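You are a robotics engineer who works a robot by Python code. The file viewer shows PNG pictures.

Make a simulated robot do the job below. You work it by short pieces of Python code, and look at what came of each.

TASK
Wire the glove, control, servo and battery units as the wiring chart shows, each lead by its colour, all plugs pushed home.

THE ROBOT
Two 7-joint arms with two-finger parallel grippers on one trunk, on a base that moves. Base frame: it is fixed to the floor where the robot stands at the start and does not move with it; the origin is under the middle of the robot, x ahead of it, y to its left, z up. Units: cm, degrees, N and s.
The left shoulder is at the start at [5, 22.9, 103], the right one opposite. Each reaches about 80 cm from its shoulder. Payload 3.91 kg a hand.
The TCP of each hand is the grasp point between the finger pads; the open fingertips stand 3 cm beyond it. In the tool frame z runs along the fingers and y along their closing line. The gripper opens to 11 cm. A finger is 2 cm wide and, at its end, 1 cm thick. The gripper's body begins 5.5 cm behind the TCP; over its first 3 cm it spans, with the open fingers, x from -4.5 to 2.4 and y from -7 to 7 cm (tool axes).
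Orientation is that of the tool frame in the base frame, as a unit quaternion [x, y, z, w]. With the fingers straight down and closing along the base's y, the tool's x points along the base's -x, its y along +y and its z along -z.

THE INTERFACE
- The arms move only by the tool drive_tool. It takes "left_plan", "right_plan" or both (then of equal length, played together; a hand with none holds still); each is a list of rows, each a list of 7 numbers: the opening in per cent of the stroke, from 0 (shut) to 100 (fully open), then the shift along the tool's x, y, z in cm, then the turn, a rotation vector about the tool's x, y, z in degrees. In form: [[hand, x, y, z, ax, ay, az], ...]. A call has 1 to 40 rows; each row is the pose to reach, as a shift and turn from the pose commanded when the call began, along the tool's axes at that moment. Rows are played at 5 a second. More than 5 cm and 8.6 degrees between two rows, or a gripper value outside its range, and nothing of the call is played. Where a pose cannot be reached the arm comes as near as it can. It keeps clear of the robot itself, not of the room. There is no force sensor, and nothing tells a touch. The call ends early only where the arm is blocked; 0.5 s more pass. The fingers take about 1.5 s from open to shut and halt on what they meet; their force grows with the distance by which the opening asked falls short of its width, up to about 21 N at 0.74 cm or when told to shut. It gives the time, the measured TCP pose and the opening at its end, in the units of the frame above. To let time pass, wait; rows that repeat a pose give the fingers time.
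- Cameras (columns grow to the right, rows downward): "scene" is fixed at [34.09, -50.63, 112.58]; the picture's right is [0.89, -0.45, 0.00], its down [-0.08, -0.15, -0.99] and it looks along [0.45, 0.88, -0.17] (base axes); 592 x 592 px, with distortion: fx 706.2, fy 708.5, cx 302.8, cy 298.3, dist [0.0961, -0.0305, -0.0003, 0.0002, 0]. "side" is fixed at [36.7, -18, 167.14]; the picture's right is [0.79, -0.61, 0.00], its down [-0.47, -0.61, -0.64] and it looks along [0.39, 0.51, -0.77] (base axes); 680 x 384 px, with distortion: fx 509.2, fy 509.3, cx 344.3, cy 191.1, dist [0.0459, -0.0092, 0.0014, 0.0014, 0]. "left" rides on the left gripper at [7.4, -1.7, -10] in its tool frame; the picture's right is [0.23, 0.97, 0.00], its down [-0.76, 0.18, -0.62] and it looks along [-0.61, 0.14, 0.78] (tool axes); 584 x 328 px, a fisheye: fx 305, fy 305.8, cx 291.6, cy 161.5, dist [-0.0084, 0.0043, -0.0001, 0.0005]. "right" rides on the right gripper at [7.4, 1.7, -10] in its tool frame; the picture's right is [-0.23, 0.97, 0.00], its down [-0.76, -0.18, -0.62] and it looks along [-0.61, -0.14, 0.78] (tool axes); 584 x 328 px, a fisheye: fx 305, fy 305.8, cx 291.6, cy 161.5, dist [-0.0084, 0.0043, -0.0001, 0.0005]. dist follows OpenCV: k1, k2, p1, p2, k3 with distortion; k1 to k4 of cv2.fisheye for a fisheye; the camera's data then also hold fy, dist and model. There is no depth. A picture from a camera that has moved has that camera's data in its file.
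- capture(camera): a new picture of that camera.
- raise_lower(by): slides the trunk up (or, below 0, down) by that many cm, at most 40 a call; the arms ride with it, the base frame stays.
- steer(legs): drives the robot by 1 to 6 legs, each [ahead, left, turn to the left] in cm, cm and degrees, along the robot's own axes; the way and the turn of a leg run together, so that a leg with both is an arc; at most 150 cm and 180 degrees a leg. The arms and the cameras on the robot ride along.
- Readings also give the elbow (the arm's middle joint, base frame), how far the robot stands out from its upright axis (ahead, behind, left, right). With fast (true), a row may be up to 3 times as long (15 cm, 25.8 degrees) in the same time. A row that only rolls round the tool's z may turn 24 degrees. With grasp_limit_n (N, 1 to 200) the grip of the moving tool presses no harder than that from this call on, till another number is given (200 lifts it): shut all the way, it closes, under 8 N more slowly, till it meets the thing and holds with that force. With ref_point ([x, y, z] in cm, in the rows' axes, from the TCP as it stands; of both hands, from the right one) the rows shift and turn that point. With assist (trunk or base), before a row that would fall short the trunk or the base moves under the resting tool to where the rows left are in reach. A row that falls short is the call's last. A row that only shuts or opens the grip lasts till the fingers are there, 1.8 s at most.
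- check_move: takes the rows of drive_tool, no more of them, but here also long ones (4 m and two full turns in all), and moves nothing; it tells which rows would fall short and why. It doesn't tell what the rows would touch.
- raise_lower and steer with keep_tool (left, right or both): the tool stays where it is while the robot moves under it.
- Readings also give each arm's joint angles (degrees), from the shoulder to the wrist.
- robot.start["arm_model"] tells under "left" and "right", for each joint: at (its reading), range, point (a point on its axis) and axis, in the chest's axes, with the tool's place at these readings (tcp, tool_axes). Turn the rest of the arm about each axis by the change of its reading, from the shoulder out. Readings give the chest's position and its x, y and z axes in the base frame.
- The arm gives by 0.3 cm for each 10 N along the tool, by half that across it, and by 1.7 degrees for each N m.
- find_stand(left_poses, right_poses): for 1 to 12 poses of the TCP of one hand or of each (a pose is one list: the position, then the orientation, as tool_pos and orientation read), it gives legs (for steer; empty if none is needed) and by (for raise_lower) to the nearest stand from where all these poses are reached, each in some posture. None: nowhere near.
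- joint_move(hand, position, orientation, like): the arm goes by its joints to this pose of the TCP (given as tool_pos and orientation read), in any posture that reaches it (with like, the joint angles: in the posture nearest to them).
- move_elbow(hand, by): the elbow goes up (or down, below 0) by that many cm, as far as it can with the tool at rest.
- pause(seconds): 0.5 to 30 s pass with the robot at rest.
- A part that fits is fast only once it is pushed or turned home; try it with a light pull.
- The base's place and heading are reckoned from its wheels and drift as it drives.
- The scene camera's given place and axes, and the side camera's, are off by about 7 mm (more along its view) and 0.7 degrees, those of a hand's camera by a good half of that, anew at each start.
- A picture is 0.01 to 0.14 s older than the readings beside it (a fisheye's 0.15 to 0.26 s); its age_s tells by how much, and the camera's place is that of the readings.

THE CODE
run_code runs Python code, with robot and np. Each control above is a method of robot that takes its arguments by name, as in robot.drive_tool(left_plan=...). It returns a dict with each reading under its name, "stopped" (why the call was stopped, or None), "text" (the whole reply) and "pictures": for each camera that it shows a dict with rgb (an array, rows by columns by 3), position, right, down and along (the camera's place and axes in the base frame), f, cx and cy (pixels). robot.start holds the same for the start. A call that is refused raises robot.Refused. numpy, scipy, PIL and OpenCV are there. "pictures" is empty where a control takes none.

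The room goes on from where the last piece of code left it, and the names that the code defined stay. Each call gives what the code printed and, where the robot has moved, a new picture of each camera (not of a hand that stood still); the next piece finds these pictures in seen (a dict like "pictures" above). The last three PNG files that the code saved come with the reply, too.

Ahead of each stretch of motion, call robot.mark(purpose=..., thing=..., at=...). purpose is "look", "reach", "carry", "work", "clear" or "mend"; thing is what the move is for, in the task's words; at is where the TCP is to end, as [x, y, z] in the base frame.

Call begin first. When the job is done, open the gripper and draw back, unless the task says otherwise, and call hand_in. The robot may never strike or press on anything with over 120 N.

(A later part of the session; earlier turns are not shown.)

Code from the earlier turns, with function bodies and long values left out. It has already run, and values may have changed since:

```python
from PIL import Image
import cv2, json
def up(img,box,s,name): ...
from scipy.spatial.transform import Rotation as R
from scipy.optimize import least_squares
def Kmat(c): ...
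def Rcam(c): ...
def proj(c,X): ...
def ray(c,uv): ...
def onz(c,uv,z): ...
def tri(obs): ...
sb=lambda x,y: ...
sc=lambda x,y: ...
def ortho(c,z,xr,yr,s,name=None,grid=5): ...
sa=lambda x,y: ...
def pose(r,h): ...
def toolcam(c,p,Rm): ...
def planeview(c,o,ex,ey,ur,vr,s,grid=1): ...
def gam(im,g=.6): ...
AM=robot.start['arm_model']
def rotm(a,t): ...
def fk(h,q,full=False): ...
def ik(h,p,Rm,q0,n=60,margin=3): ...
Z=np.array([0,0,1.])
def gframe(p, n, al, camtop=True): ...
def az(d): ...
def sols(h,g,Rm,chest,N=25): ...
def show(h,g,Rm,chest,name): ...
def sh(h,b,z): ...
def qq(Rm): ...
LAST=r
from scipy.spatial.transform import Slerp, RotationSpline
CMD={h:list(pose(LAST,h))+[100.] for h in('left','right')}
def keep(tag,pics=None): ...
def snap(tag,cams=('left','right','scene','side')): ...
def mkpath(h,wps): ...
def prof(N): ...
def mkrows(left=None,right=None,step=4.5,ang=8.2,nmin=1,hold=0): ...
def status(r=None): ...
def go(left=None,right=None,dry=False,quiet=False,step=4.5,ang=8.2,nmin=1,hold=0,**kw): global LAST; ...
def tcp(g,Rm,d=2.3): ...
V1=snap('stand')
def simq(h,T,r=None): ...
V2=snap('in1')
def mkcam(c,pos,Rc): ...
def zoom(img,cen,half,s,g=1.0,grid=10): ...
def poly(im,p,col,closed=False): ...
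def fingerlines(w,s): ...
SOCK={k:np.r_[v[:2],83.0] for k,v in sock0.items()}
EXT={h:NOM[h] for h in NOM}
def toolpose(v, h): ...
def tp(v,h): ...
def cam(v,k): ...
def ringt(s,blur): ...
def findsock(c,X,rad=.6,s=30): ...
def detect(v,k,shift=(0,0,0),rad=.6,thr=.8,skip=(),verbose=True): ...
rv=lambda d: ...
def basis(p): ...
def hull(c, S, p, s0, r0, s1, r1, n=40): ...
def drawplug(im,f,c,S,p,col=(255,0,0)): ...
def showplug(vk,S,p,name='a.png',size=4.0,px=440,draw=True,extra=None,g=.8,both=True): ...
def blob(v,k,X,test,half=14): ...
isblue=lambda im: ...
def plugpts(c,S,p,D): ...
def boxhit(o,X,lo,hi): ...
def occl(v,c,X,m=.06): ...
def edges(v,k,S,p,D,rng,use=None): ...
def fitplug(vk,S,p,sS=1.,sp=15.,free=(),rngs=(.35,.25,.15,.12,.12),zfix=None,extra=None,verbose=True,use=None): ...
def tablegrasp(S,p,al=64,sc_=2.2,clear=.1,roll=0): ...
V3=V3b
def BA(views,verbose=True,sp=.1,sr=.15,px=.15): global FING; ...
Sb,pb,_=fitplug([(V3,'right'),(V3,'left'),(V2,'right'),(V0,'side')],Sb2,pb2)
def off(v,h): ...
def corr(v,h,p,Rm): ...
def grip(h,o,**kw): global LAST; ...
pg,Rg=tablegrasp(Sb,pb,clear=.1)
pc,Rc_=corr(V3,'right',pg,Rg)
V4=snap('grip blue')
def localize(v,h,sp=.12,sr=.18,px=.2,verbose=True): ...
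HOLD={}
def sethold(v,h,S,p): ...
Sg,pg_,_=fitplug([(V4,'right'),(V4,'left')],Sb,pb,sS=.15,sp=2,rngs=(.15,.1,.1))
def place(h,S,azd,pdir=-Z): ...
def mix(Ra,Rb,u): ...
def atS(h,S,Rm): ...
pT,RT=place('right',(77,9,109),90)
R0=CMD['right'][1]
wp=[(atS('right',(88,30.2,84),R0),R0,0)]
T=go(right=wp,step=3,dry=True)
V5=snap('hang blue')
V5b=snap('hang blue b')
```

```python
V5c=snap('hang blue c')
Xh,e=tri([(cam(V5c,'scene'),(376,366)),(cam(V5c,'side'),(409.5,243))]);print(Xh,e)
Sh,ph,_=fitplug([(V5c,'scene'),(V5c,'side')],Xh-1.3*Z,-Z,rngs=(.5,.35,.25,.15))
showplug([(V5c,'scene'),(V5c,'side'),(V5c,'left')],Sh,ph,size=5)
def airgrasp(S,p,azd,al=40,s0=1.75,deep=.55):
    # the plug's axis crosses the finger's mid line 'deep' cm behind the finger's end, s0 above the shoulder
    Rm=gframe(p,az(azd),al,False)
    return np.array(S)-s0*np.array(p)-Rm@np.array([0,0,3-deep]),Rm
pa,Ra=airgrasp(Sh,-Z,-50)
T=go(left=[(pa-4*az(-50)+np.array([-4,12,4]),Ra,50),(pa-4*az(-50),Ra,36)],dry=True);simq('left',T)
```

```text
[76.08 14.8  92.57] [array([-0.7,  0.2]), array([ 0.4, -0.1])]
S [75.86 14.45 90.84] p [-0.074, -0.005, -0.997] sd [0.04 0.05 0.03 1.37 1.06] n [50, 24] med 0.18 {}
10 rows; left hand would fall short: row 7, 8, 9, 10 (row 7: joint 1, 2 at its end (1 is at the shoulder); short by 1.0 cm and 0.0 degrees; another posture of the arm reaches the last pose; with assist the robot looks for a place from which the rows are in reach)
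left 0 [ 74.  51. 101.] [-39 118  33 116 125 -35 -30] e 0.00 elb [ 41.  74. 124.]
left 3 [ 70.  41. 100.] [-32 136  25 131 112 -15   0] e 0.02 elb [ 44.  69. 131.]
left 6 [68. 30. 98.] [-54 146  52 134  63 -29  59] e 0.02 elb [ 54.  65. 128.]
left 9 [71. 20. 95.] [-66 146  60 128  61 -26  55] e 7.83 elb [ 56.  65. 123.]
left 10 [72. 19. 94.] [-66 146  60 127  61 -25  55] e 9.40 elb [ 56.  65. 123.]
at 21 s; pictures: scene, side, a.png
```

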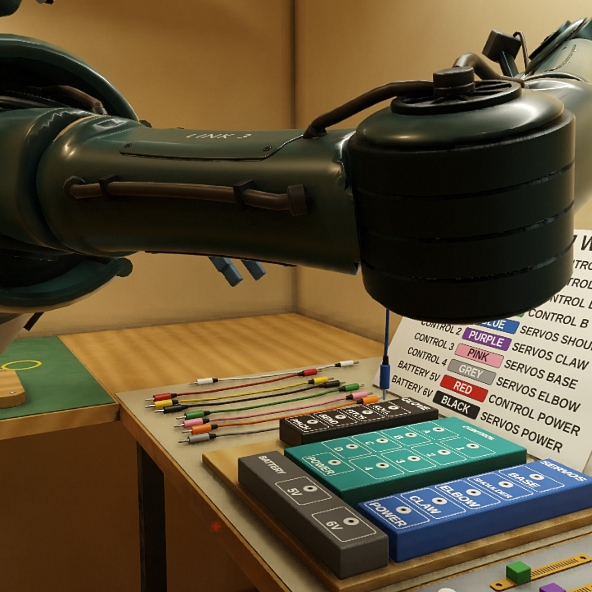

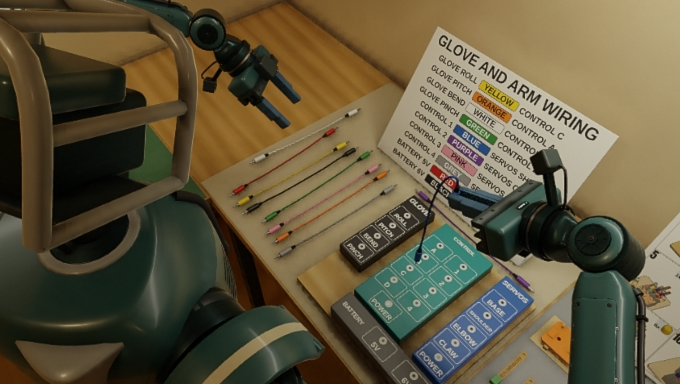

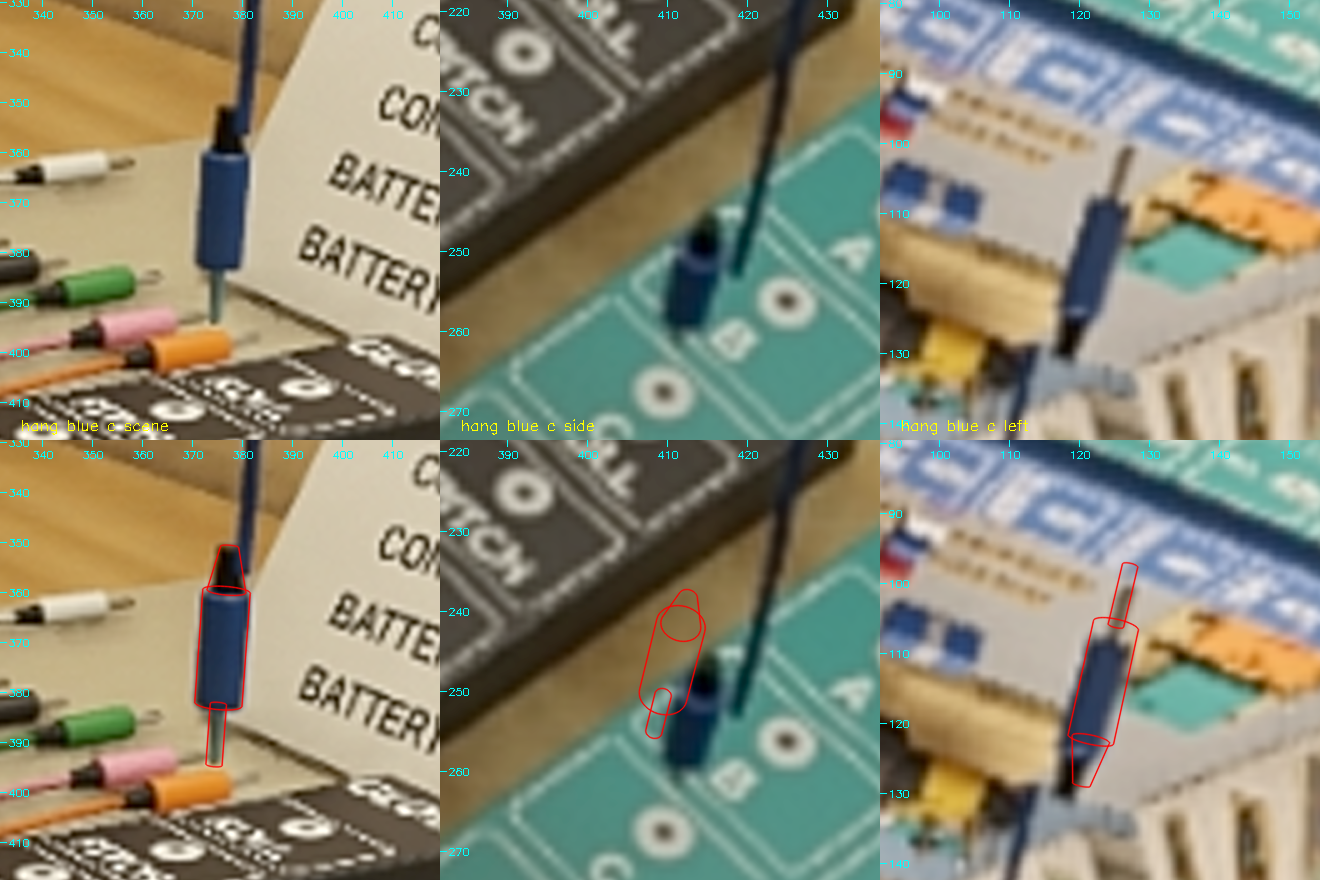

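```python
import time
def bluecen(c,box):
    x0,y0,x1,y1=box;im=c['rgb'][y0:y1,x0:x1].astype(float)
    m=cv2.morphologyEx(((im[...,2]>im[...,1]+8)&(im[...,2]>im[...,0]+15)&(im.sum(2)<300)).astype(np.uint8),cv2.MORPH_OPEN,np.ones((5,5),np.uint8))
    n,l,st,ce=cv2.connectedComponentsWithStats(m)
    return ce[1+st[1:,4].argmax()]+[x0,y0] if n>1 else np.array([np.nan,np.nan])
t0=time.time();tr=[]
for i in range(24):
    a=robot.capture(camera='scene')['pictures']['scene'];b=robot.capture(camera='side')['pictures']['side']
    tr.append(np.r_[time.time()-t0,bluecen(a,(340,340,410,400)),bluecen(b,(395,225,440,290))])
print(np.array(tr))
pa,Ra=airgrasp((77,12.5,91),-Z,-50)
C=np.array(LAST['chest axes']).T;cc=np.array(LAST['chest position']);q0=np.array(LAST['left_joint angles'])
pp=pa-12*az(-50)+2*Z
for g in([70,10,-70,100,60,-60,60],[90,40,-100,100,60,-60,60],[50,20,-50,100,60,-60,30],[100,50,-130,100,100,-40,30]):
    q,e=ik('left',C.T@(pp-cc),C.T@Ra,g);print(q.round(),e,C@fk('left',q,True)[2][3]+cc)
    print('   path',[np.round(C@fk('left',q0+(q-q0)*u)[0]+cc).tolist() for u in(.2,.4,.6,.8)])
```

```text
[[  2.01 384.76 375.25 418.   255.  ]
 [  3.25 384.76 375.25    nan    nan]
 [  4.38 384.76 375.25 418.   255.  ]
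 [  5.39 384.76 375.25    nan    nan]
 [  6.34 384.76 375.25    nan    nan]
 [  7.3  384.76 375.25 418.   255.  ]
 [  8.34 384.76 375.25    nan    nan]
 [  9.67 384.75 375.31 418.   255.  ]
 [ 10.8  384.76 375.25    nan    nan]
 [ 11.83 384.76 375.25 418.   255.  ]
 [ 13.53 384.76 375.25    nan    nan]
 [ 15.12 384.76 375.25    nan    nan]
 [ 16.12 384.76 375.25    nan    nan]
 [ 17.2  384.76 375.25 418.   255.  ]
 [ 18.28 384.76 375.25 418.   255.  ]
 [ 19.4  384.76 375.25    nan    nan]
 [ 20.54 384.75 375.31    nan    nan]
 [ 21.88 384.76 375.25 418.   255.  ]
 [ 23.12 384.76 375.25    nan    nan]
 [ 24.13 384.76 375.25    nan    nan]
 [ 25.07 384.75 375.31    nan    nan]
 [ 26.11 384.76 375.25    nan    nan]
 [ 27.19 384.76 375.25    nan    nan]
 [ 28.22 384.76 375.25    nan    nan]]
[ 75.  27. -80. 128.  54. -71.  44.] 0.0019016741782128315 [ 59.34  61.86 106.01]
   path [[70.0, 60.0, 98.0], [69.0, 57.0, 94.0], [71.0, 46.0, 92.0], [71.0, 33.0, 94.0]]
[ 93.  27. -97. 128.  57. -57.  55.] 0.003036462100781937 [ 60.09  62.13 114.56]
   path [[71.0, 60.0, 99.0], [71.0, 56.0, 95.0], [73.0, 44.0, 95.0], [71.0, 30.0, 97.0]]
[ 58.  22. -64. 128.  49. -84.  33.] 0.009762274309556928 [57.34 59.12 98.01]
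   path [[70.0, 60.0, 97.0], [68.0, 58.0, 92.0], [69.0, 48.0, 89.0], [70.0, 35.0, 92.0]]
[ 115.   21. -117.  128.   56.  -38.   71.] 0.0036653990843215916 [ 59.2   58.96 124.94]
   path [[72.0, 60.0, 100.0], [73.0, 54.0, 97.0], [75.0, 38.0, 100.0], [71.0, 25.0, 101.0]]
at 21 s; pictures: none, as the robot has not moved
```

```python
def jm(h,p,Rm,like=None):
    global LAST
    kw={} if like is None else {'like':[float(x) for x in like]}
    r=robot.joint_move(hand=h,position=[float(x) for x in p],orientation=[float(x) for x in R.from_matrix(Rm).as_quat()],**kw);LAST=r
    CMD[h][0],CMD[h][1]=np.array(p,float),Rm;status();return r
pp=pa-7*az(-50)+1*Z
q,e=ik('left',C.T@(pp-cc),C.T@Ra,[85,27,-90,128,56,-62,50]);print(q)
robot.mark(purpose='reach',thing='blue lead, second plug',at=list(pa))
jm('left',pp,Ra,q)
V6=snap('left in');V6b=snap('left in b',('left','scene','side'))
print(bluecen(V6['scene'],(340,340,410,400)),bluecen(V6b['scene'],(340,340,410,400)))
Image.fromarray(np.hstack([v['left']['rgb'] for v in(V6,V6b)])).save('a.png')
```

```text
[ 84.64  19.49 -90.68 117.57  55.82 -60.86  48.03]
left tcp [70.82 23.08 96.01] err [-0.67  4.01  0.38] rot [-10.18  -1.6   -4.48] open 6.58 q [-68 148  76 124  76 -35  45] elb [ 56.  64. 114.]
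right tcp [ 77.15   6.34 112.04] err [0.13 0.13 0.16] rot [ 0.02 -0.32  0.37] open 0.99 q [ 96  70 -66  99 143 -73 134] elb [ 56. -26. 106.]
t 26.4 chest [31.46, 22.71, 103.92] stopped None
[nan nan] [nan nan]
at 26 s; pictures: scene, left, side, a.png
```

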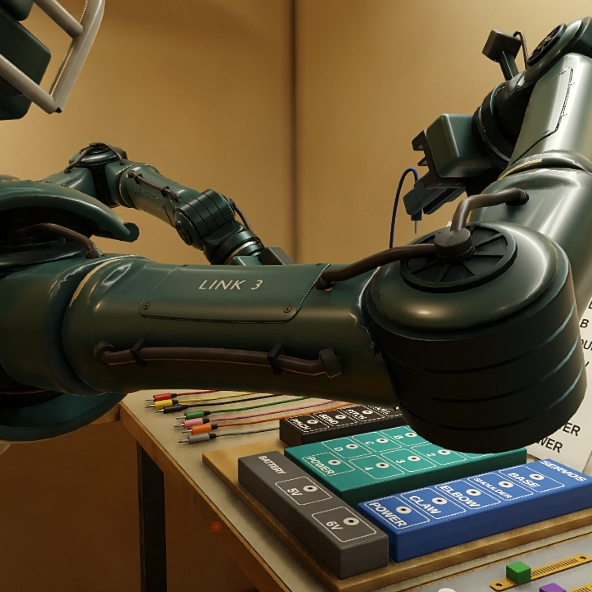

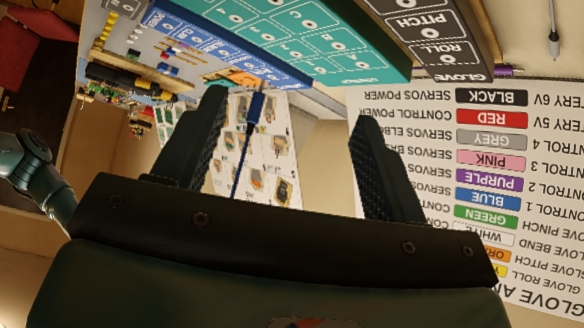

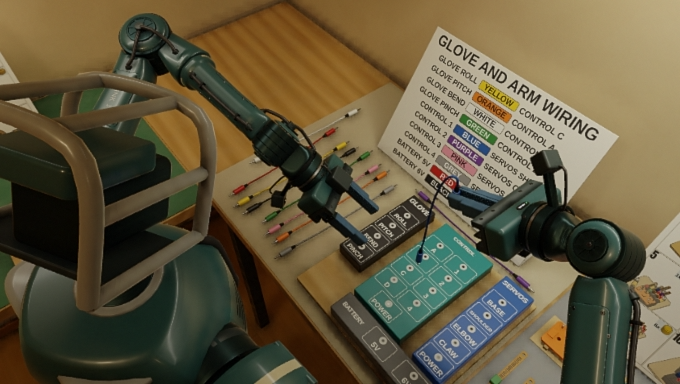

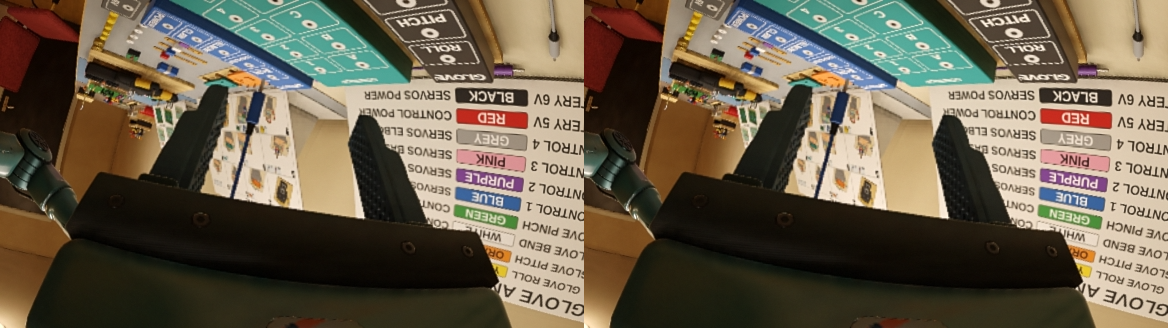

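```python
print(LAST['text'])
print(bluecen(V6['side'],(395,225,440,290)),bluecen(V6b['side'],(395,225,440,290)))
for h in('left','right'):
    print(robot.check_move(**{h+'_plan':[[CMD[h][2],0,0,0,0,0,0]]})['text'])
import inspect
print([m for m in dir(robot) if not m.startswith('_')])
```

```text
time_s: 26.4
left_tool_pos: [70.82, 23.08, 96.01]
left_orientation: [0.403, 0.815, -0.226, 0.35]
left_opening: 6.58
left_joint angles: [-67.6, 147.8, 76.1, 124.1, 76.0, -34.7, 45.4]
left_elbow: [56.41, 64.19, 113.93]
right_tool_pos: [77.15, 6.34, 112.04]
right_orientation: [0.599, 0.605, 0.371, -0.37]
right_opening: 0.99
right_joint angles: [95.6, 69.5, -66.1, 99.3, 143.3, -73.3, 134.5]
right_elbow: [55.58, -25.68, 106.08]
trunk travel left (down, up): [-34.9, 15.4]
robot x, y, heading: [31.65, 22.39, 7.7]
stands out: [48.0, 29.5, 44.1, 57.8]
chest position: [31.46, 22.71, 103.92]
chest axes: [[0.9912, 0.1327, 0.0], [-0.1327, 0.9912, 0.0], [0.0, 0.0, 1.0]]
[419.  256.5] [419. 257.]
every row is in reach
every row is in reach
['Refused', 'start']
at 26 s; pictures: scene, side
```

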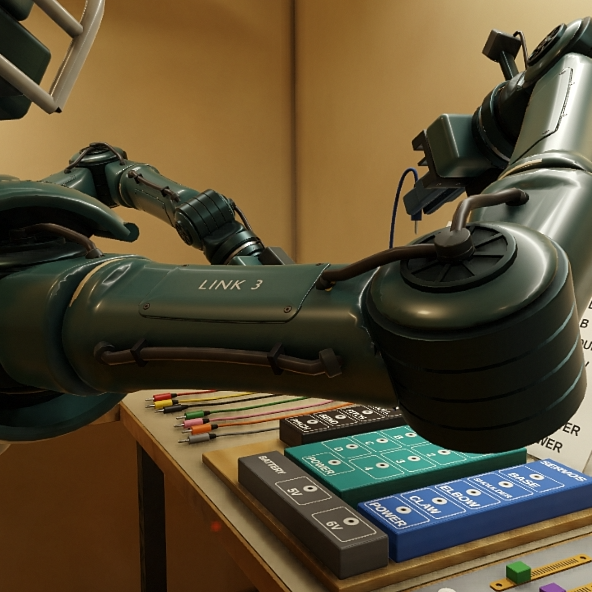

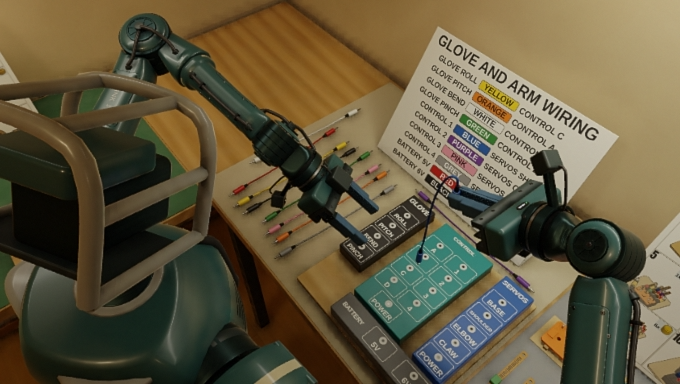

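```python
def fkf(h,q):
    m=AMf[h];Rm=np.eye(3);t=np.zeros(3);pts=np.empty((7,3));axs=np.empty((7,3));d=np.radians(q-m['at']);s=np.sin(d);c=1-np.cos(d)
    for i in range(7):
        p=m['point'][i];pts[i]=Rm@p+t;axs[i]=Rm@m['axis'][i]
        Ri=I3+s[i]*m['K'][i]+c[i]*m['K2'][i];t=Rm@(p-Ri@p)+t;Rm=Rm@Ri
    return Rm@m['tcp']+t,Rm@m['ta'],pts,axs
I3=np.eye(3);AMf={}
for h in AM:
    ax=np.array(AM[h]['axis']);ax/=np.linalg.norm(ax,axis=1)[:,None];K=np.array([[[0,-a[2],a[1]],[a[2],0,-a[0]],[-a[1],a[0],0]] for a in ax])
    AMf[h]=dict(point=np.array(AM[h]['point']),axis=ax,K=K,K2=K@K,at=np.array(AM[h]['at']),tcp=np.array(AM[h]['tcp']),ta=np.array(AM[h]['tool_axes']).T,rg=np.array(AM[h]['range']))
def track(h,q,ps,Rs,cc,C=C,it=2):
    q=np.array(q,float);out=[];rg=AMf[h]['rg'];errs=[];els=[]
    for p,Rm in zip(ps,Rs):
        p=C.T@(p-cc);Rm=C.T@Rm
        for k in range(it):
            pp,RR,pts,axs=fkf(h,q);E=Rm@RR.T
            e=np.r_[p-pp,10*np.array([E[2,1]-E[1,2],E[0,2]-E[2,0],E[1,0]-E[0,1]])]
            J=np.vstack([np.cross(axs,pp-pts).T,20*axs.T])
            for _ in range(2):
                dq=np.degrees(J.T@np.linalg.solve(J@J.T+1*np.eye(6),e));bad=(q+dq>rg[:,1]+1)|(q+dq<rg[:,0]-1)
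                if not bad.any():break
                J[:,bad]=0
            q=np.clip(q+dq,rg[:,0]-1,rg[:,1]+1)
        out.append(q.copy());errs.append(np.linalg.norm(e));els.append(C@pts[3]+cc)
    return np.array(out),np.array(errs),np.array(els)
cc=np.array([31.5,22.7,113.])
u=np.linspace(0,1,40);pA,RA=pose(V1['r'],'left');pB,RB=pose(V2['r'],'left')
print(track('left',V1['r']['left_joint angles'],pA+u[:,None]*(pB-pA),Slerp([0,1],R.from_matrix([RA,RB]))(u).as_matrix(),cc)[0][-1],V2['r']['left_joint angles'])
q0=np.array(V2['r']['left_joint angles']);qg=np.array([84.64,19.49,-90.68,117.57,55.82,-60.86,48.03])
F=[fkf('left',q0+(qg-q0)*x) for x in np.linspace(0,1,80)]
Q,E,EL=track('left',q0,[C@f[0]+cc for f in F],[C@f[1] for f in F],cc);print(Q[::10].round(),Q[-1],E[-1])
```

```text
[-39.35 117.55  33.14 115.74 124.69 -35.84 -29.59] [-38.9, 117.7, 32.9, 115.8, 125.0, -35.9, -29.7]
[[-39. 118.  33. 116. 125. -36. -30.]
 [-25. 104.  20. 116. 114. -41. -19.]
 [-19.  91.  15. 116. 105. -45.  -9.]
 [-32.  99.  14. 116. 117. -28. -10.]
 [-54. 112.  29. 117. 132. -15. -14.]
 [-62. 128.  38. 117. 138.  -7. -11.]
 [-60. 147.  40. 117. 135.  -2.   0.]
 [-67. 148.  58. 122.  71. -20.  57.]] [-66.72 147.83  62.45 127.04  61.94 -27.44  54.72] 7.782273332445431
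at 26 s; pictures: none, as the robot has not moved
```

```python
CMD['left'][0],CMD['left'][1]=pose(LAST,'left')
qcur=np.array(LAST['left_joint angles']);pcur,Rcur=pose(LAST,'left')
def evalp(x,verbose=False,n=2):
    wps=[(x[6*i:6*i+3],rv(x[6*i+3:6*i+6])@Ra,60) for i in range(n)]+[(pp,Ra,50)]
    f=mkpath('left',wps);p,r,o=f(np.linspace(0,1,45))
    Q,E,EL=track('left',qcur,p,r.as_matrix(),cc,it=1)
    L=np.maximum(np.linalg.norm(np.diff(p,axis=0),axis=1)/4.5,np.degrees((r[1:]*r[:-1].inv()).magnitude())/8.2).sum()
    tips=p+3*r.as_matrix()[:,:,2];camp=p+r.as_matrix()@np.array([8.5,0,-11]);wr=p-19*r.as_matrix()[:,:,2]
    pen=np.maximum(0,90-tips[:,2]).max()*3+np.maximum(0,92-camp[:,2]).max()*3+np.maximum(0,95-EL[:,2]).max()*2+np.maximum(0,tips[:,0]-90).max()*3
    pen+=np.maximum(0,50-np.r_[p[:,0],camp[:,0],wr[:,0]]).max()*2+np.maximum(0,Q[:,3]-135).max()+np.maximum(0,np.abs(Q[:,5])-108).max()+np.maximum(0,np.abs(Q[:,4])-155).max()
    cost=L+pen+.5*max(0,Q[-1,1]-40)+.3*Q[:,1].min()*(Q[-1,1]>60)+.2*max(0,abs(Q[-1,0]-85)-15)
    if verbose:
        print('rows',L,'pen',pen)
        for i in list(range(0,45,4)):print(p[i].round(),Q[i].round(),E[i].round(1),EL[i].round())
    return cost
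rs=np.random.RandomState(1);t0=time.time();res_=[]
while time.time()-t0<35:
    x=np.concatenate([np.r_[rs.uniform([50,35,92],[88,88,120]),rs.uniform(-60,60,3)] for i in range(2)]);res_.append((evalp(x),x))
res_.sort(key=lambda a:a[0]);print(len(res_),[round(a[0],1) for a in res_[:10]])
evalp(res_[0][1],True)
```

```text
1134 [np.float64(32.2), np.float64(34.0), np.float64(34.7), np.float64(39.2), np.float64(39.5), np.float64(39.7), np.float64(40.2), np.float64(41.0), np.float64(41.8), np.float64(42.5)]
rows 28.309948921391406 pen 0.37137797101783576
[71. 23. 96.] [-67. 148.  58. 128.  55. -19.  59.] 9.0 [ 57.  64. 123.]
[74. 29. 94.] [-67. 148.  55. 128.  38. -40.  72.] 3.1 [ 57.  64. 123.]
[75. 35. 93.] [-67. 148.  52. 131.  32. -59.  74.] 3.3 [ 57.  64. 122.]
[75. 42. 93.] [-67. 146.  48. 131.  31. -68.  77.] 1.4 [ 57.  65. 122.]
[72. 51. 95.] [-47. 118.  33. 132.  55. -36.  46.] 3.5 [ 46.  73. 122.]
[67. 60. 98.] [-10.  89.  11. 120. 110. -58. -15.] 4.0 [ 33.  77. 117.]
[ 63.  66. 101.] [ -6.  76.  21. 101. 122. -91. -22.] 2.4 [ 30.  76. 106.]
[ 62.  68. 102.] [  4.  83.   3.  90. 138. -97. -28.] 0.8 [ 31.  77. 109.]
[ 63.  63. 101.] [ -6.  79.  17. 103. 129. -89. -25.] 2.0 [ 31.  77. 108.]
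[ 64.  53. 100.] [  5.  89.  -3. 122. 124. -63. -21.] 3.3 [ 31.  77. 109.]
[67. 38. 98.] [ 39.  45. -31. 134.  77. -83.  14.] 4.3 [42. 72. 98.]
[71. 19. 96.] [ 52.  11. -61. 118.  42. -87.  26.] 5.3 [56. 58. 95.]
at 26 s; pictures: none, as the robot has not moved
```

```python
def evalq(x,verbose=False,n=2):
    wps=[(x[6*i:6*i+3],rv(x[6*i+3:6*i+6])@Ra,60) for i in range(n)]+[(pp,Ra,50)]
    f=mkpath('left',wps);p,r,o=f(np.linspace(0,1,60));M=r.as_matrix()
    L=np.maximum(np.linalg.norm(np.diff(p,axis=0),axis=1)/4.5,np.degrees((r[1:]*r[:-1].inv()).magnitude())/8.2).sum()
    tips=p+3*M[:,:,2];camp=p+M@np.array([8.5,0,-11]);wr=p-19*M[:,:,2]
    cost=L+np.maximum(0,90-tips[:,2]).max()*3+np.maximum(0,92-camp[:,2]).max()*3+np.maximum(0,tips[:,0]-88).max()*3+np.maximum(0,50-np.r_[p[:,0],camp[:,0],wr[:,0]]).max()*2
    for z in(106,113):
        Q,E,EL=track('left',qcur,p,M,np.r_[cc[:2],z],it=1)
        pen=np.maximum(0,96-EL[:,2]).max()*(1 if z==113 else .2)+np.maximum(0,Q[:,3]-134).max()+np.maximum(0,np.abs(Q[:,5])-108).max()+np.maximum(0,np.abs(Q[:,4])-155).max()
        i=np.argmax(Q[:,1]<85);back=(Q[i:,1]-np.minimum.accumulate(Q[i:,1])).max()
        cost+=pen+.5*max(0,Q[-1,1]-40)+.1*max(0,abs(Q[-1,0]-80)-10)+.5*back+.1*max(0,15-Q[i,0])
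        if verbose:
            print('rows',L,'pen',pen)
            for i in list(range(0,60,5))+[59]:print(p[i].round(),Q[i].round(),E[i].round(1),EL[i].round())
    return cost
pop=sorted([(evalq(a[1]),a[1]) for a in res_[:25]],key=lambda a:a[0])[:6];t0=time.time()
while time.time()-t0<70:
    j=min(rs.randint(6),rs.randint(6));x=pop[j][1]+rs.randn(12)*np.tile([3,3,3,10,10,10],2)*rs.choice([.3,1]);c_=evalq(x)
    if c_<pop[j][0]: pop[j]=(c_,x);pop.sort(key=lambda a:a[0])
print([round(a[0],1) for a in pop],pop[0][1]);evalq(pop[0][1],True)
```

```text
[np.float64(40.7), np.float64(42.7), np.float64(44.4), np.float64(50.8), np.float64(130.8), np.float64(145.4)] [ 74.6   77.22  95.21  26.45 -47.38  34.34  79.78  64.59  97.47  20.6  -41.86  62.91]
rows 28.064447624936427 pen 1.6520419372231032
[71. 23. 96.] [-67. 148.  72. 125.  71. -31.  48.] 2.0 [ 57.  64. 116.]
[71. 43. 96.] [-57. 111.  58. 134.  83. -33.  12.] 4.0 [ 44.  74. 113.]
[71. 58. 95.] [-54.  88.  56. 127.  90. -40. -19.] 2.7 [ 32.  77. 106.]
[72. 68. 95.] [-54.  79.  57. 119.  87. -37. -32.] 1.9 [ 27.  76. 103.]
[73. 74. 95.] [-54.  77.  55. 114.  75. -28. -28.] 1.3 [ 26.  76. 102.]
[74. 77. 95.] [-45.  76.  43. 114.  39. -22.  -1.] 1.1 [ 26.  76. 101.]
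[76. 75. 96.] [-15.  73.  13. 119.  10. -39.  26.] 1.9 [28. 75. 97.]
[80. 66. 97.] [ 27.  52. -23. 124.  -3. -77.  29.] 2.1 [39. 73. 91.]
[80. 57. 97.] [ 35.  44. -28. 128.   7. -87.  22.] 2.1 [44. 69. 88.]
[79. 48. 97.] [ 43.  35. -32. 130.  19. -95.  17.] 2.2 [49. 66. 88.]
[78. 38. 97.] [  49.   23.  -37.  127.   30. -101.   16.] 2.3 [54. 61. 88.]
[75. 28. 96.] [  51.   10.  -41.  123.   37. -104.   18.] 2.5 [57. 55. 88.]
[71. 19. 96.] [  51.   -1.  -46.  117.   42. -104.   19.] 2.7 [58. 49. 88.]
rows 28.064447624936427 pen 0.0
[71. 23. 96.] [-67. 148.  58. 128.  55. -19.  59.] 9.0 [ 57.  64. 123.]
[71. 43. 96.] [-48. 123.  29. 133.  44. -14.  49.] 4.0 [ 47.  72. 123.]
[71. 58. 95.] [-18. 115.  -9. 125.  42.  -1.  35.] 2.8 [ 37.  75. 125.]
[72. 68. 95.] [  1. 107. -29. 117.  36.  -0.  28.] 2.0 [ 32.  76. 122.]
[73. 74. 95.] [ 46.  97. -68. 111.  20.  -6.  32.] 1.6 [ 29.  77. 116.]
[74. 77. 95.] [  80.   95. -105.  110.  -28.  -18.   73.] 1.0 [ 28.  77. 113.]
[76. 75. 96.] [  81.   88. -107.  114.  -22.  -40.   72.] 2.0 [ 31.  77. 112.]
[80. 66. 97.] [  82.   68. -104.  120.   -5.  -75.   74.] 2.3 [ 40.  76. 111.]
[80. 57. 97.] [  84.   62. -102.  126.    7.  -75.   68.] 2.1 [ 45.  75. 111.]
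[79. 48. 97.] [  87.   55. -100.  128.   22.  -71.   61.] 2.2 [ 49.  73. 112.]
[78. 38. 97.] [ 89.  44. -97. 127.  36. -67.  57.] 2.3 [ 53.  70. 112.]
[75. 28. 96.] [ 90.  32. -95. 123.  49. -62.  53.] 2.5 [ 58.  65. 113.]
[71. 19. 96.] [ 88.  19. -94. 118.  57. -58.  50.] 2.7 [ 61.  60. 112.]
at 26 s; pictures: none, as the robot has not moved
```

```python
x=pop[0][1];wps=[(x[6*i:6*i+3],rv(x[6*i+3:6*i+6])@Ra,60) for i in range(2)]+[(pp,Ra,50)]
f=mkpath('left',wps);p1,r1,_=f(10/59)
robot.mark(purpose='mend',thing='left arm posture, for the blue lead',at=list(x[:3]))
go(left=[(p1+[0,0,1],r1.as_matrix(),60)])
```

```text
left tcp [ 69.4   53.71 102.43] err [-1.97 -4.56  6.02] rot [9.92 1.53 4.23] open 6.58 q [-11 106  10 139  66 -39  16] elb [ 33.  76. 121.]
right tcp [ 77.     6.36 111.95] err [-0.02  0.15  0.07] rot [-0.16 -0.05  0.25] open 0.99 q [ 80  74 -65 106 142 -66 125] elb [ 53. -27. 112.]
t 29.2 chest [31.44, 22.6, 112.92] stopped None
at 29 s; pictures: scene, left, side
```

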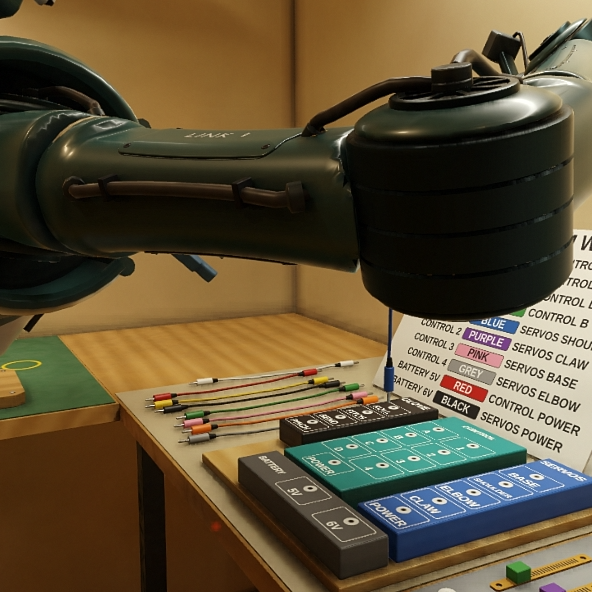

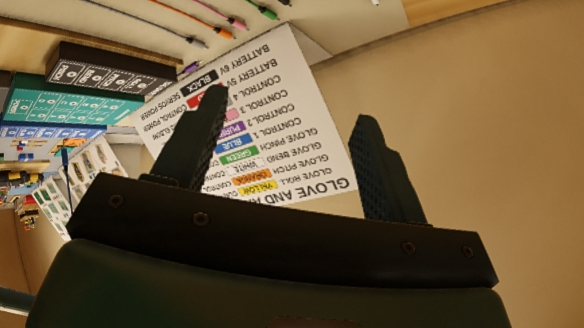

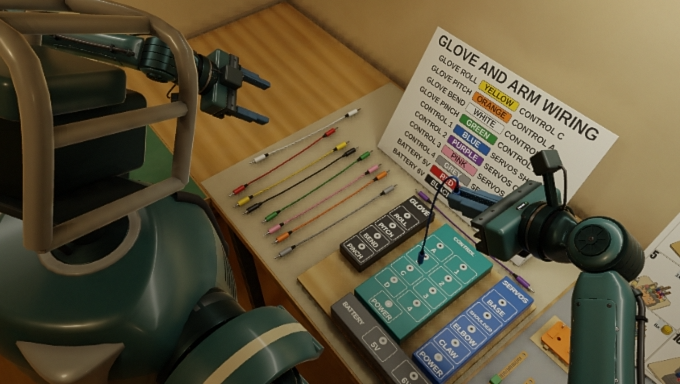

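```python
Rrel=Rcur.T@CMD['left'][1];prel=Rcur.T@(CMD['left'][0]-pcur)
CMD['left'][0]=pp+Ra@prel;CMD['left'][1]=Ra@Rrel;status()
qcur=np.array(LAST['left_joint angles'])
def evalq(x,verbose=False,n=2):
    wps=[(x[6*i:6*i+3],rv(x[6*i+3:6*i+6])@Ra,60) for i in range(n)]+[(pp,Ra,50)]
    f=mkpath('left',wps);p,r,o=f(np.linspace(0,1,60));M=r.as_matrix()
    L=np.maximum(np.linalg.norm(np.diff(p,axis=0),axis=1)/4.5,np.degrees((r[1:]*r[:-1].inv()).magnitude())/8.2).sum()
    tips=p+3*M[:,:,2];camp=p+M@np.array([8.5,0,-11]);wr=p-19*M[:,:,2]
    cost=L+np.maximum(0,89-tips[:,2]).max()*3+np.maximum(0,91-camp[:,2]).max()*3+np.maximum(0,tips[:,0]-88).max()*3+np.maximum(0,50-np.r_[p[:,0],camp[:,0],wr[:,0]]).max()*2
    for z in(112,114):
        Q,E,EL=track('left',qcur,p,M,np.r_[cc[:2],z],it=1)
        pen=np.maximum(0,98-EL[:,2]).max()+np.maximum(0,Q[5:,3]-138).max()+np.maximum(0,np.abs(Q[:,5])-108).max()+np.maximum(0,np.abs(Q[:,4])-155).max()
        i=np.argmax(Q[:,1]<88);back=(Q[i:,1]-np.minimum.accumulate(Q[i:,1])).max()
        cost+=pen+.5*max(0,Q[-1,1]-40)+.1*max(0,abs(Q[-1,0]-85)-10)+1*back+.1*max(0,25-Q[i,0])+.2*max(0,np.abs(np.diff(Q,axis=0)).max()-8)
        if verbose and z==112:
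            print('rows',L,'pen',pen)
            for i in list(range(0,60,5))+[59]:print(p[i].round(),Q[i].round(),E[i].round(1),EL[i].round())
    return cost
t0=time.time();pop=[(evalq(x),x)]
while time.time()-t0<20:
    x_=np.concatenate([np.r_[rs.uniform([55,45,91],[85,82,110]),rs.uniform(-50,50,3)] for i in range(2)]);pop.append((evalq(x_),x_))
pop=sorted(pop,key=lambda a:a[0])[:5]
while time.time()-t0<80:
    j=min(rs.randint(5),rs.randint(5));x_=pop[j][1]+rs.randn(12)*np.tile([3,3,3,10,10,10],2)*rs.choice([.3,1]);c_=evalq(x_)
    if c_<pop[j][0]: pop[j]=(c_,x_);pop.sort(key=lambda a:a[0])
print([round(a[0],1) for a in pop],pop[0][1]);evalq(pop[0][1],True)
```

```text
left tcp [ 69.4   53.71 102.43] err [-0.01  0.14  0.17] rot [-0.26 -0.06 -0.25] open 6.58 q [-11 106  10 139  66 -39  16] elb [ 33.  76. 121.]
right tcp [ 77.     6.36 111.95] err [-0.02  0.15  0.07] rot [-0.16 -0.05  0.25] open 0.99 q [ 80  74 -65 106 142 -66 125] elb [ 53. -27. 112.]
t 29.2 chest [31.44, 22.6, 112.92] stopped None
[np.float64(14.3), np.float64(17.1), np.float64(19.4), np.float64(20.8), np.float64(24.3)] [ 68.81  55.75 102.35  -2.06 -35.68 -12.6   74.95  43.98 101.05 -16.02 -28.47 -24.67]
rows 13.203864628330253 pen 0.0
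[ 69.  54. 102.] [-10. 107.  11. 139.  68. -39.  16.] 0.8 [ 33.  76. 120.]
[ 69.  55. 102.] [ 15. 102. -16. 137.  78. -31.  -4.] 0.7 [ 31.  77. 115.]
[ 69.  55. 102.] [ 21. 105. -27. 133. 100. -19. -32.] 0.7 [ 29.  76. 120.]
[ 69.  56. 102.] [ 36. 101. -42. 130. 125. -21. -66.] 0.6 [ 28.  76. 117.]
[ 69.  56. 102.] [ 46.  99. -54. 125. 146. -26. -92.] 0.6 [ 28.  76. 115.]
[ 71.  53. 102.] [ 46.  89. -51. 121. 139. -33. -84.] 1.2 [ 31.  77. 112.]
[ 74.  48. 101.] [ 51.  74. -52. 116. 126. -39. -71.] 1.4 [ 37.  77. 107.]
[ 75.  42. 101.] [ 57.  65. -58. 116. 117. -38. -60.] 1.1 [ 42.  75. 105.]
[ 75.  38. 100.] [ 65.  60. -67. 120.  95. -37. -30.] 1.2 [ 45.  74. 105.]
[75. 33. 99.] [ 70.  51. -71. 123.  75. -43.  -3.] 1.2 [ 49.  72. 105.]
[74. 28. 98.] [ 72.  40. -74. 123.  63. -53.  16.] 1.2 [ 54.  68. 105.]
[73. 23. 97.] [ 73.  28. -76. 121.  56. -64.  31.] 1.2 [ 58.  64. 104.]
[71. 19. 96.] [ 74.  18. -78. 118.  54. -71.  40.] 1.3 [ 61.  59. 104.]
at 29 s; pictures: none, as the robot has not moved
```

```python
x=pop[0][1];wps=[(x[6*i:6*i+3],rv(x[6*i+3:6*i+6])@Ra,60) for i in range(2)]
robot.mark(purpose='mend',thing='left arm posture, for the blue lead',at=list(x[6:9]))
go(left=wps,ang=6.5)
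```

```text
left tcp [ 75.    43.96 101.24] err [ 0.05 -0.02  0.19] rot [-0.08  0.23  0.25] open 6.58 q [ 52  66 -54 113 123 -40 -69] elb [ 42.  75. 105.]
right tcp [ 76.99   6.37 111.98] err [-0.03  0.16  0.1 ] rot [-0.2  -0.09  0.32] open 0.99 q [ 80  74 -65 106 142 -66 124] elb [ 53. -27. 112.]
t 32.0 chest [31.43, 22.61, 112.96] stopped None
at 32 s; pictures: scene, left, side
```

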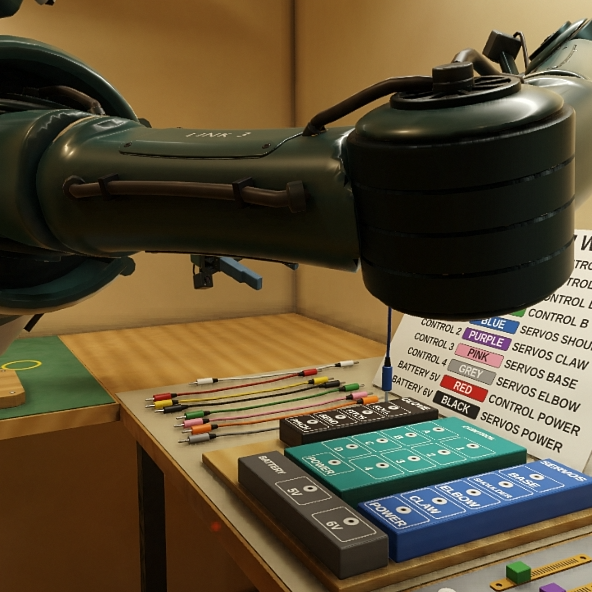

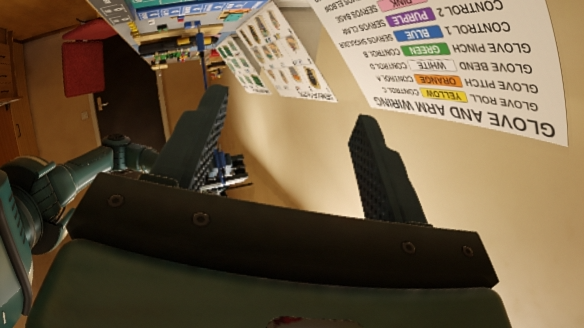

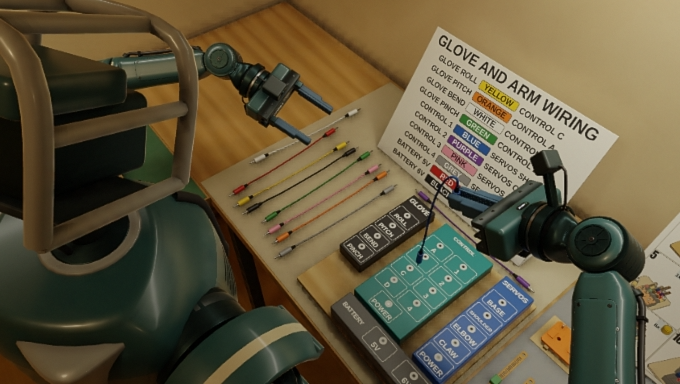

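```python
def simgo(left=None,right=None,every=4,**kw):
    rows,T=mkrows(left,right,**kw);cc=np.array(LAST['chest position']);C=np.array(LAST['chest axes']).T
    for h,(p,r,o) in T.items():
        n=len(p);u=np.linspace(0,n-1,3*(n-1)+1);pp_=np.array([np.interp(u,np.arange(n),p[:,i]) for i in range(3)]).T
        Q,E,EL=track(h,LAST[h+'_joint angles'],pp_,Slerp(np.arange(n),r)(u).as_matrix(),cc,C)
        rg=AMf[h]['rg'];mg=np.minimum(Q-rg[:,0],rg[:,1]-Q).min(0)
        print(h,n-1,'rows; margins',mg.round(),'maxerr %.2f'%E.max(),'elbow zmin %.0f'%EL[:,2].min(),'end',Q[-1].round(),EL[-1].round())
        if every:
            for i in range(0,len(u),3*every):print('   ',pp_[i].round(),Q[i].round(),EL[i].round())
    print(robot.check_move(**rows)['text'])
V7=snap('hang2',('scene','side'))
Xh,e=tri([(cam(V7,'scene'),bluecen(V7['scene'],(340,340,410,400))),(cam(V7,'side'),(419.5,258))]);print(Xh,e)
Sh,ph,_=fitplug([(V7,'scene'),(V7,'side')],Xh-1.3*Z,-Z,rngs=(.35,.25,.15))
pa,Ra=airgrasp(Sh,-Z,-50)
wl=[(pa-9*az(-50)+np.array([2,5,1.5]),mix(CMD['left'][1],Ra,.8),45),(pa-3.2*az(-50),Ra,36)]
simgo(left=wl,every=0)
robot.mark(purpose='reach',thing='blue lead, second plug',at=list(pa))
go(left=wl,step=3.5)
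V8=snap('pre air')
for h in('left','right'):detect(V8,h);localize(V8,h)
Sh,ph,_=fitplug([(V8,'scene'),(V8,'side'),(V8,'left')],Sh,ph)
showplug([(V8,'scene'),(V8,'side'),(V8,'left')],Sh,ph,size=4)
```

```text
[75.63 11.76 91.98] [array([-0.2,  0. ]), array([ 0.1, -0. ])]
S [75.76 12.03 90.7 ] p [0.027, 0.051, -0.998] sd [0.03 0.03 0.02 0.88 0.75] n [52, 49] med 0.1 {}
left 9 rows; margins [102.  35.  70.  15.  41.  43. 103.] maxerr 0.14 elbow zmin 102 end [ 68.  12. -77. 111.  49. -72.  37.] [ 61.  54. 102.]
every row is in reach
left tcp [72.7  15.76 94.27] err [ 0.01  0.07 -0.06] rot [ 0.04  0.11 -0.1 ] open 4.0 q [ 68  11 -77 110  48 -72  37] elb [ 61.  54. 102.]
right tcp [ 77.01   6.36 111.96] err [-0.01  0.15  0.08] rot [-0.27 -0.08  0.13] open 0.99 q [ 80  74 -65 106 142 -66 125] elb [ 53. -27. 112.]
t 34.9 chest [31.44, 22.6, 112.92] stopped None
pre air left ROLL(0.88 -0.07,-0.04) PITCH(0.86 -0.03,-0.03) A(0.90 -0.14,0.01) B(0.89 -0.10,0.03) C(0.85 -0.06,0.05) 1(0.87 -0.18,0.05) 2(0.90 -0.12,0.07) 3(0.89 -0.10,0.08) 4(0.84 -0.07,0.08) BASE(0.85 -0.23,0.14) ELBOW(0.87 -0.15,0.14) CLAW(0.84 -0.11,0.14) SP(0.81 -0.08,0.14) 6V(0.82 -0.05,0.13)
left loc n 14 d [-0.04  0.    0.06 -0.06 -0.14  0.25] rms 0.06 act-cmd [0.04 0.03 0.04] [-0.1  -0.05  0.21]
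pre air right ROLL(0.89 0.06,0.05) PITCH(0.87 0.03,0.06) A(0.92 0.02,0.00) B(0.88 0.00,0.01)
right loc n 4 d [ 0.01  0.03 -0.07 -0.06  0.01  0.11] rms 0.07 act-cmd [0.02 0.09 0.  ] [-0.24 -0.04  0.33]
S [75.71 12.   90.75] p [-0.025, 0.003, -1.0] sd [0.01 0.01 0.01 0.46 0.44] n [50, 50, 52] med 0.23 {}
at 35 s; pictures: scene, left, side, a.png
```

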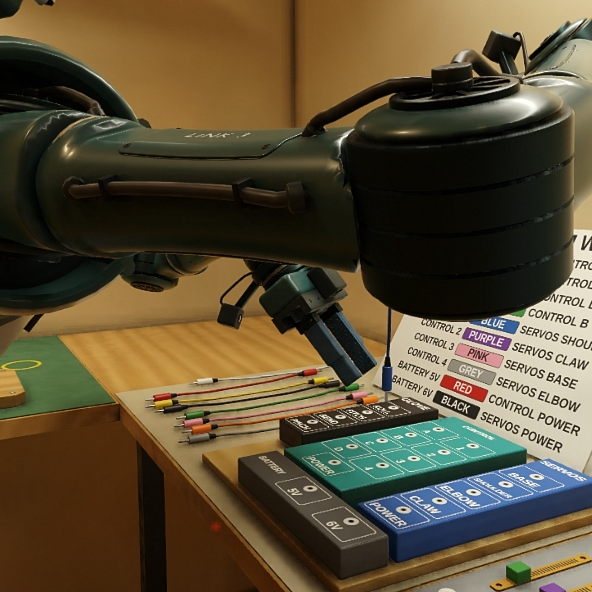

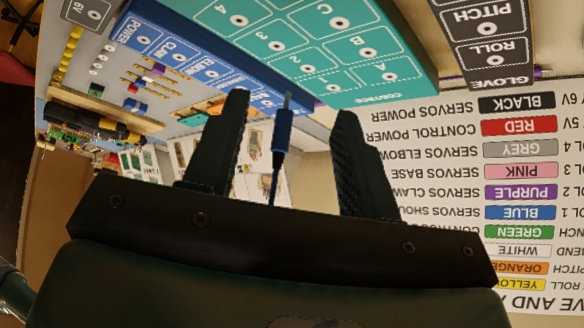

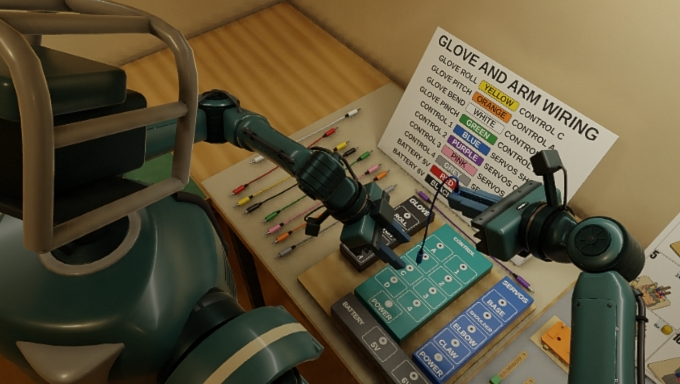

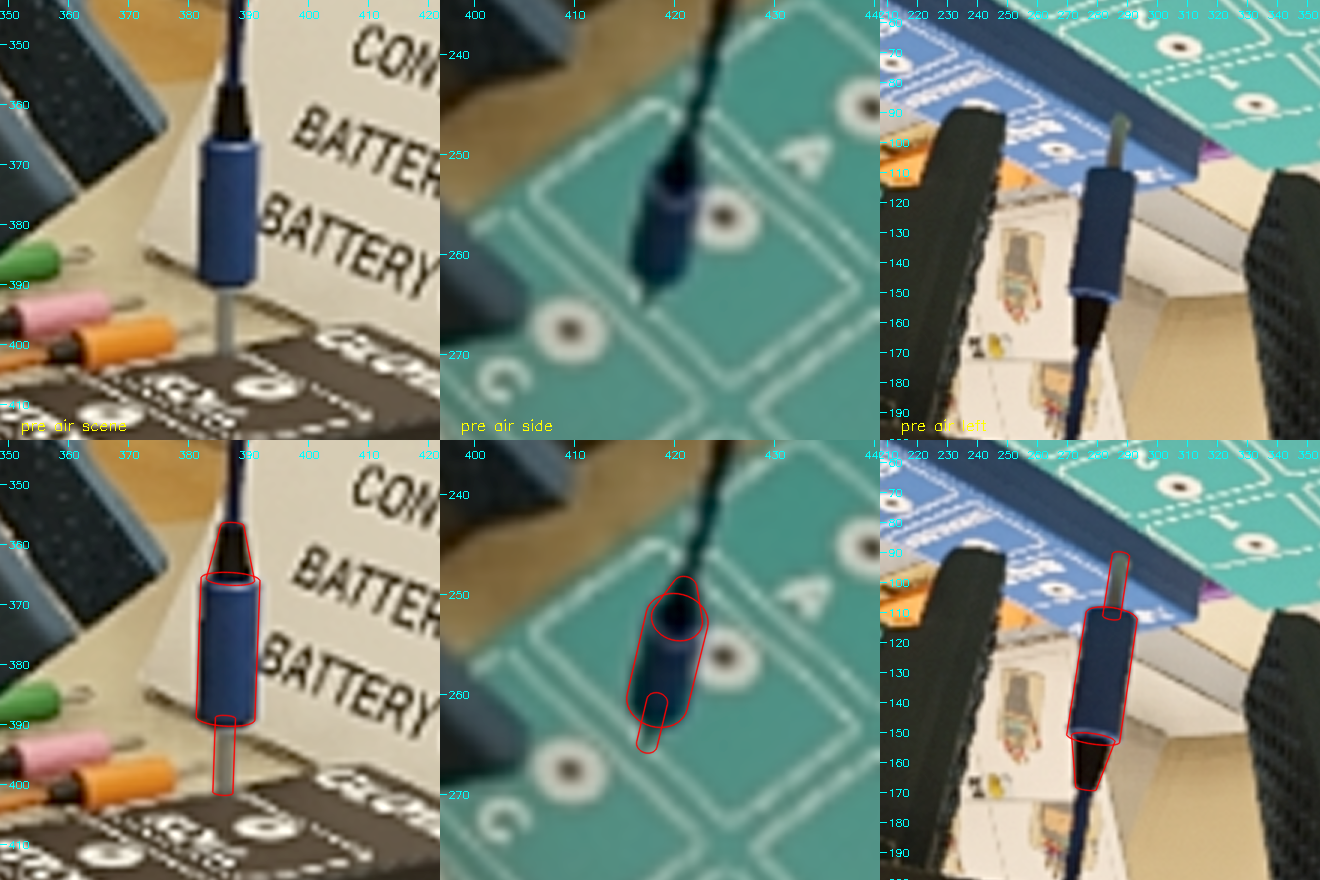

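```python
pa,Ra=airgrasp(Sh,-Z,-50)
pc,Rc_=corr(V8,'left',pa,Ra)
go(left=[(pc,Rc_,26)],step=1.6,quiet=True)
grip('left',0);status()
V9=snap('air grip')
for h in('left','right'):detect(V9,h,verbose=False);localize(V9,h)
S2,p2,_=fitplug([(V9,'scene'),(V9,'side'),(V9,'left')],Sh,ph)
sethold(V9,'left',S2,p2)
showplug([(V9,'scene'),(V9,'side'),(V9,'left')],S2,p2,size=4)
```

```text
left tcp [74.81 13.09 94.28] err [ 0.15 -0.08 -0.06] rot [-0.    0.03  0.24] open 0.95 q [ 69   6 -77 103  49 -71  35] elb [ 62.  51. 102.]
right tcp [ 77.01   6.36 111.97] err [-0.01  0.15  0.09] rot [-0.27 -0.08  0.13] open 0.99 q [ 80  74 -65 106 142 -66 125] elb [ 53. -27. 112.]
t 36.9 chest [31.44, 22.6, 112.92] stopped None
left loc n 11 d [-0.05  0.13  0.05 -0.07 -0.14  0.26] rms 0.13 act-cmd [ 0.08 -0.01  0.01] [-0.14 -0.09  0.4 ]
right loc n 4 d [ 0.01  0.03 -0.08 -0.07  0.01  0.09] rms 0.06 act-cmd [0.02 0.09 0.01] [-0.25 -0.03  0.31]
S [75.72 11.98 90.73] p [-0.027, 0.039, -0.999] sd [0.01 0.01 0.01 0.68 0.67] n [28, 5, 27] med 0.2 {}
left hold S [ 1.16 -0.01  3.76] p [0.68 0.01 0.73] alpha 42.8
at 37 s; pictures: scene, left, side, a.png
```

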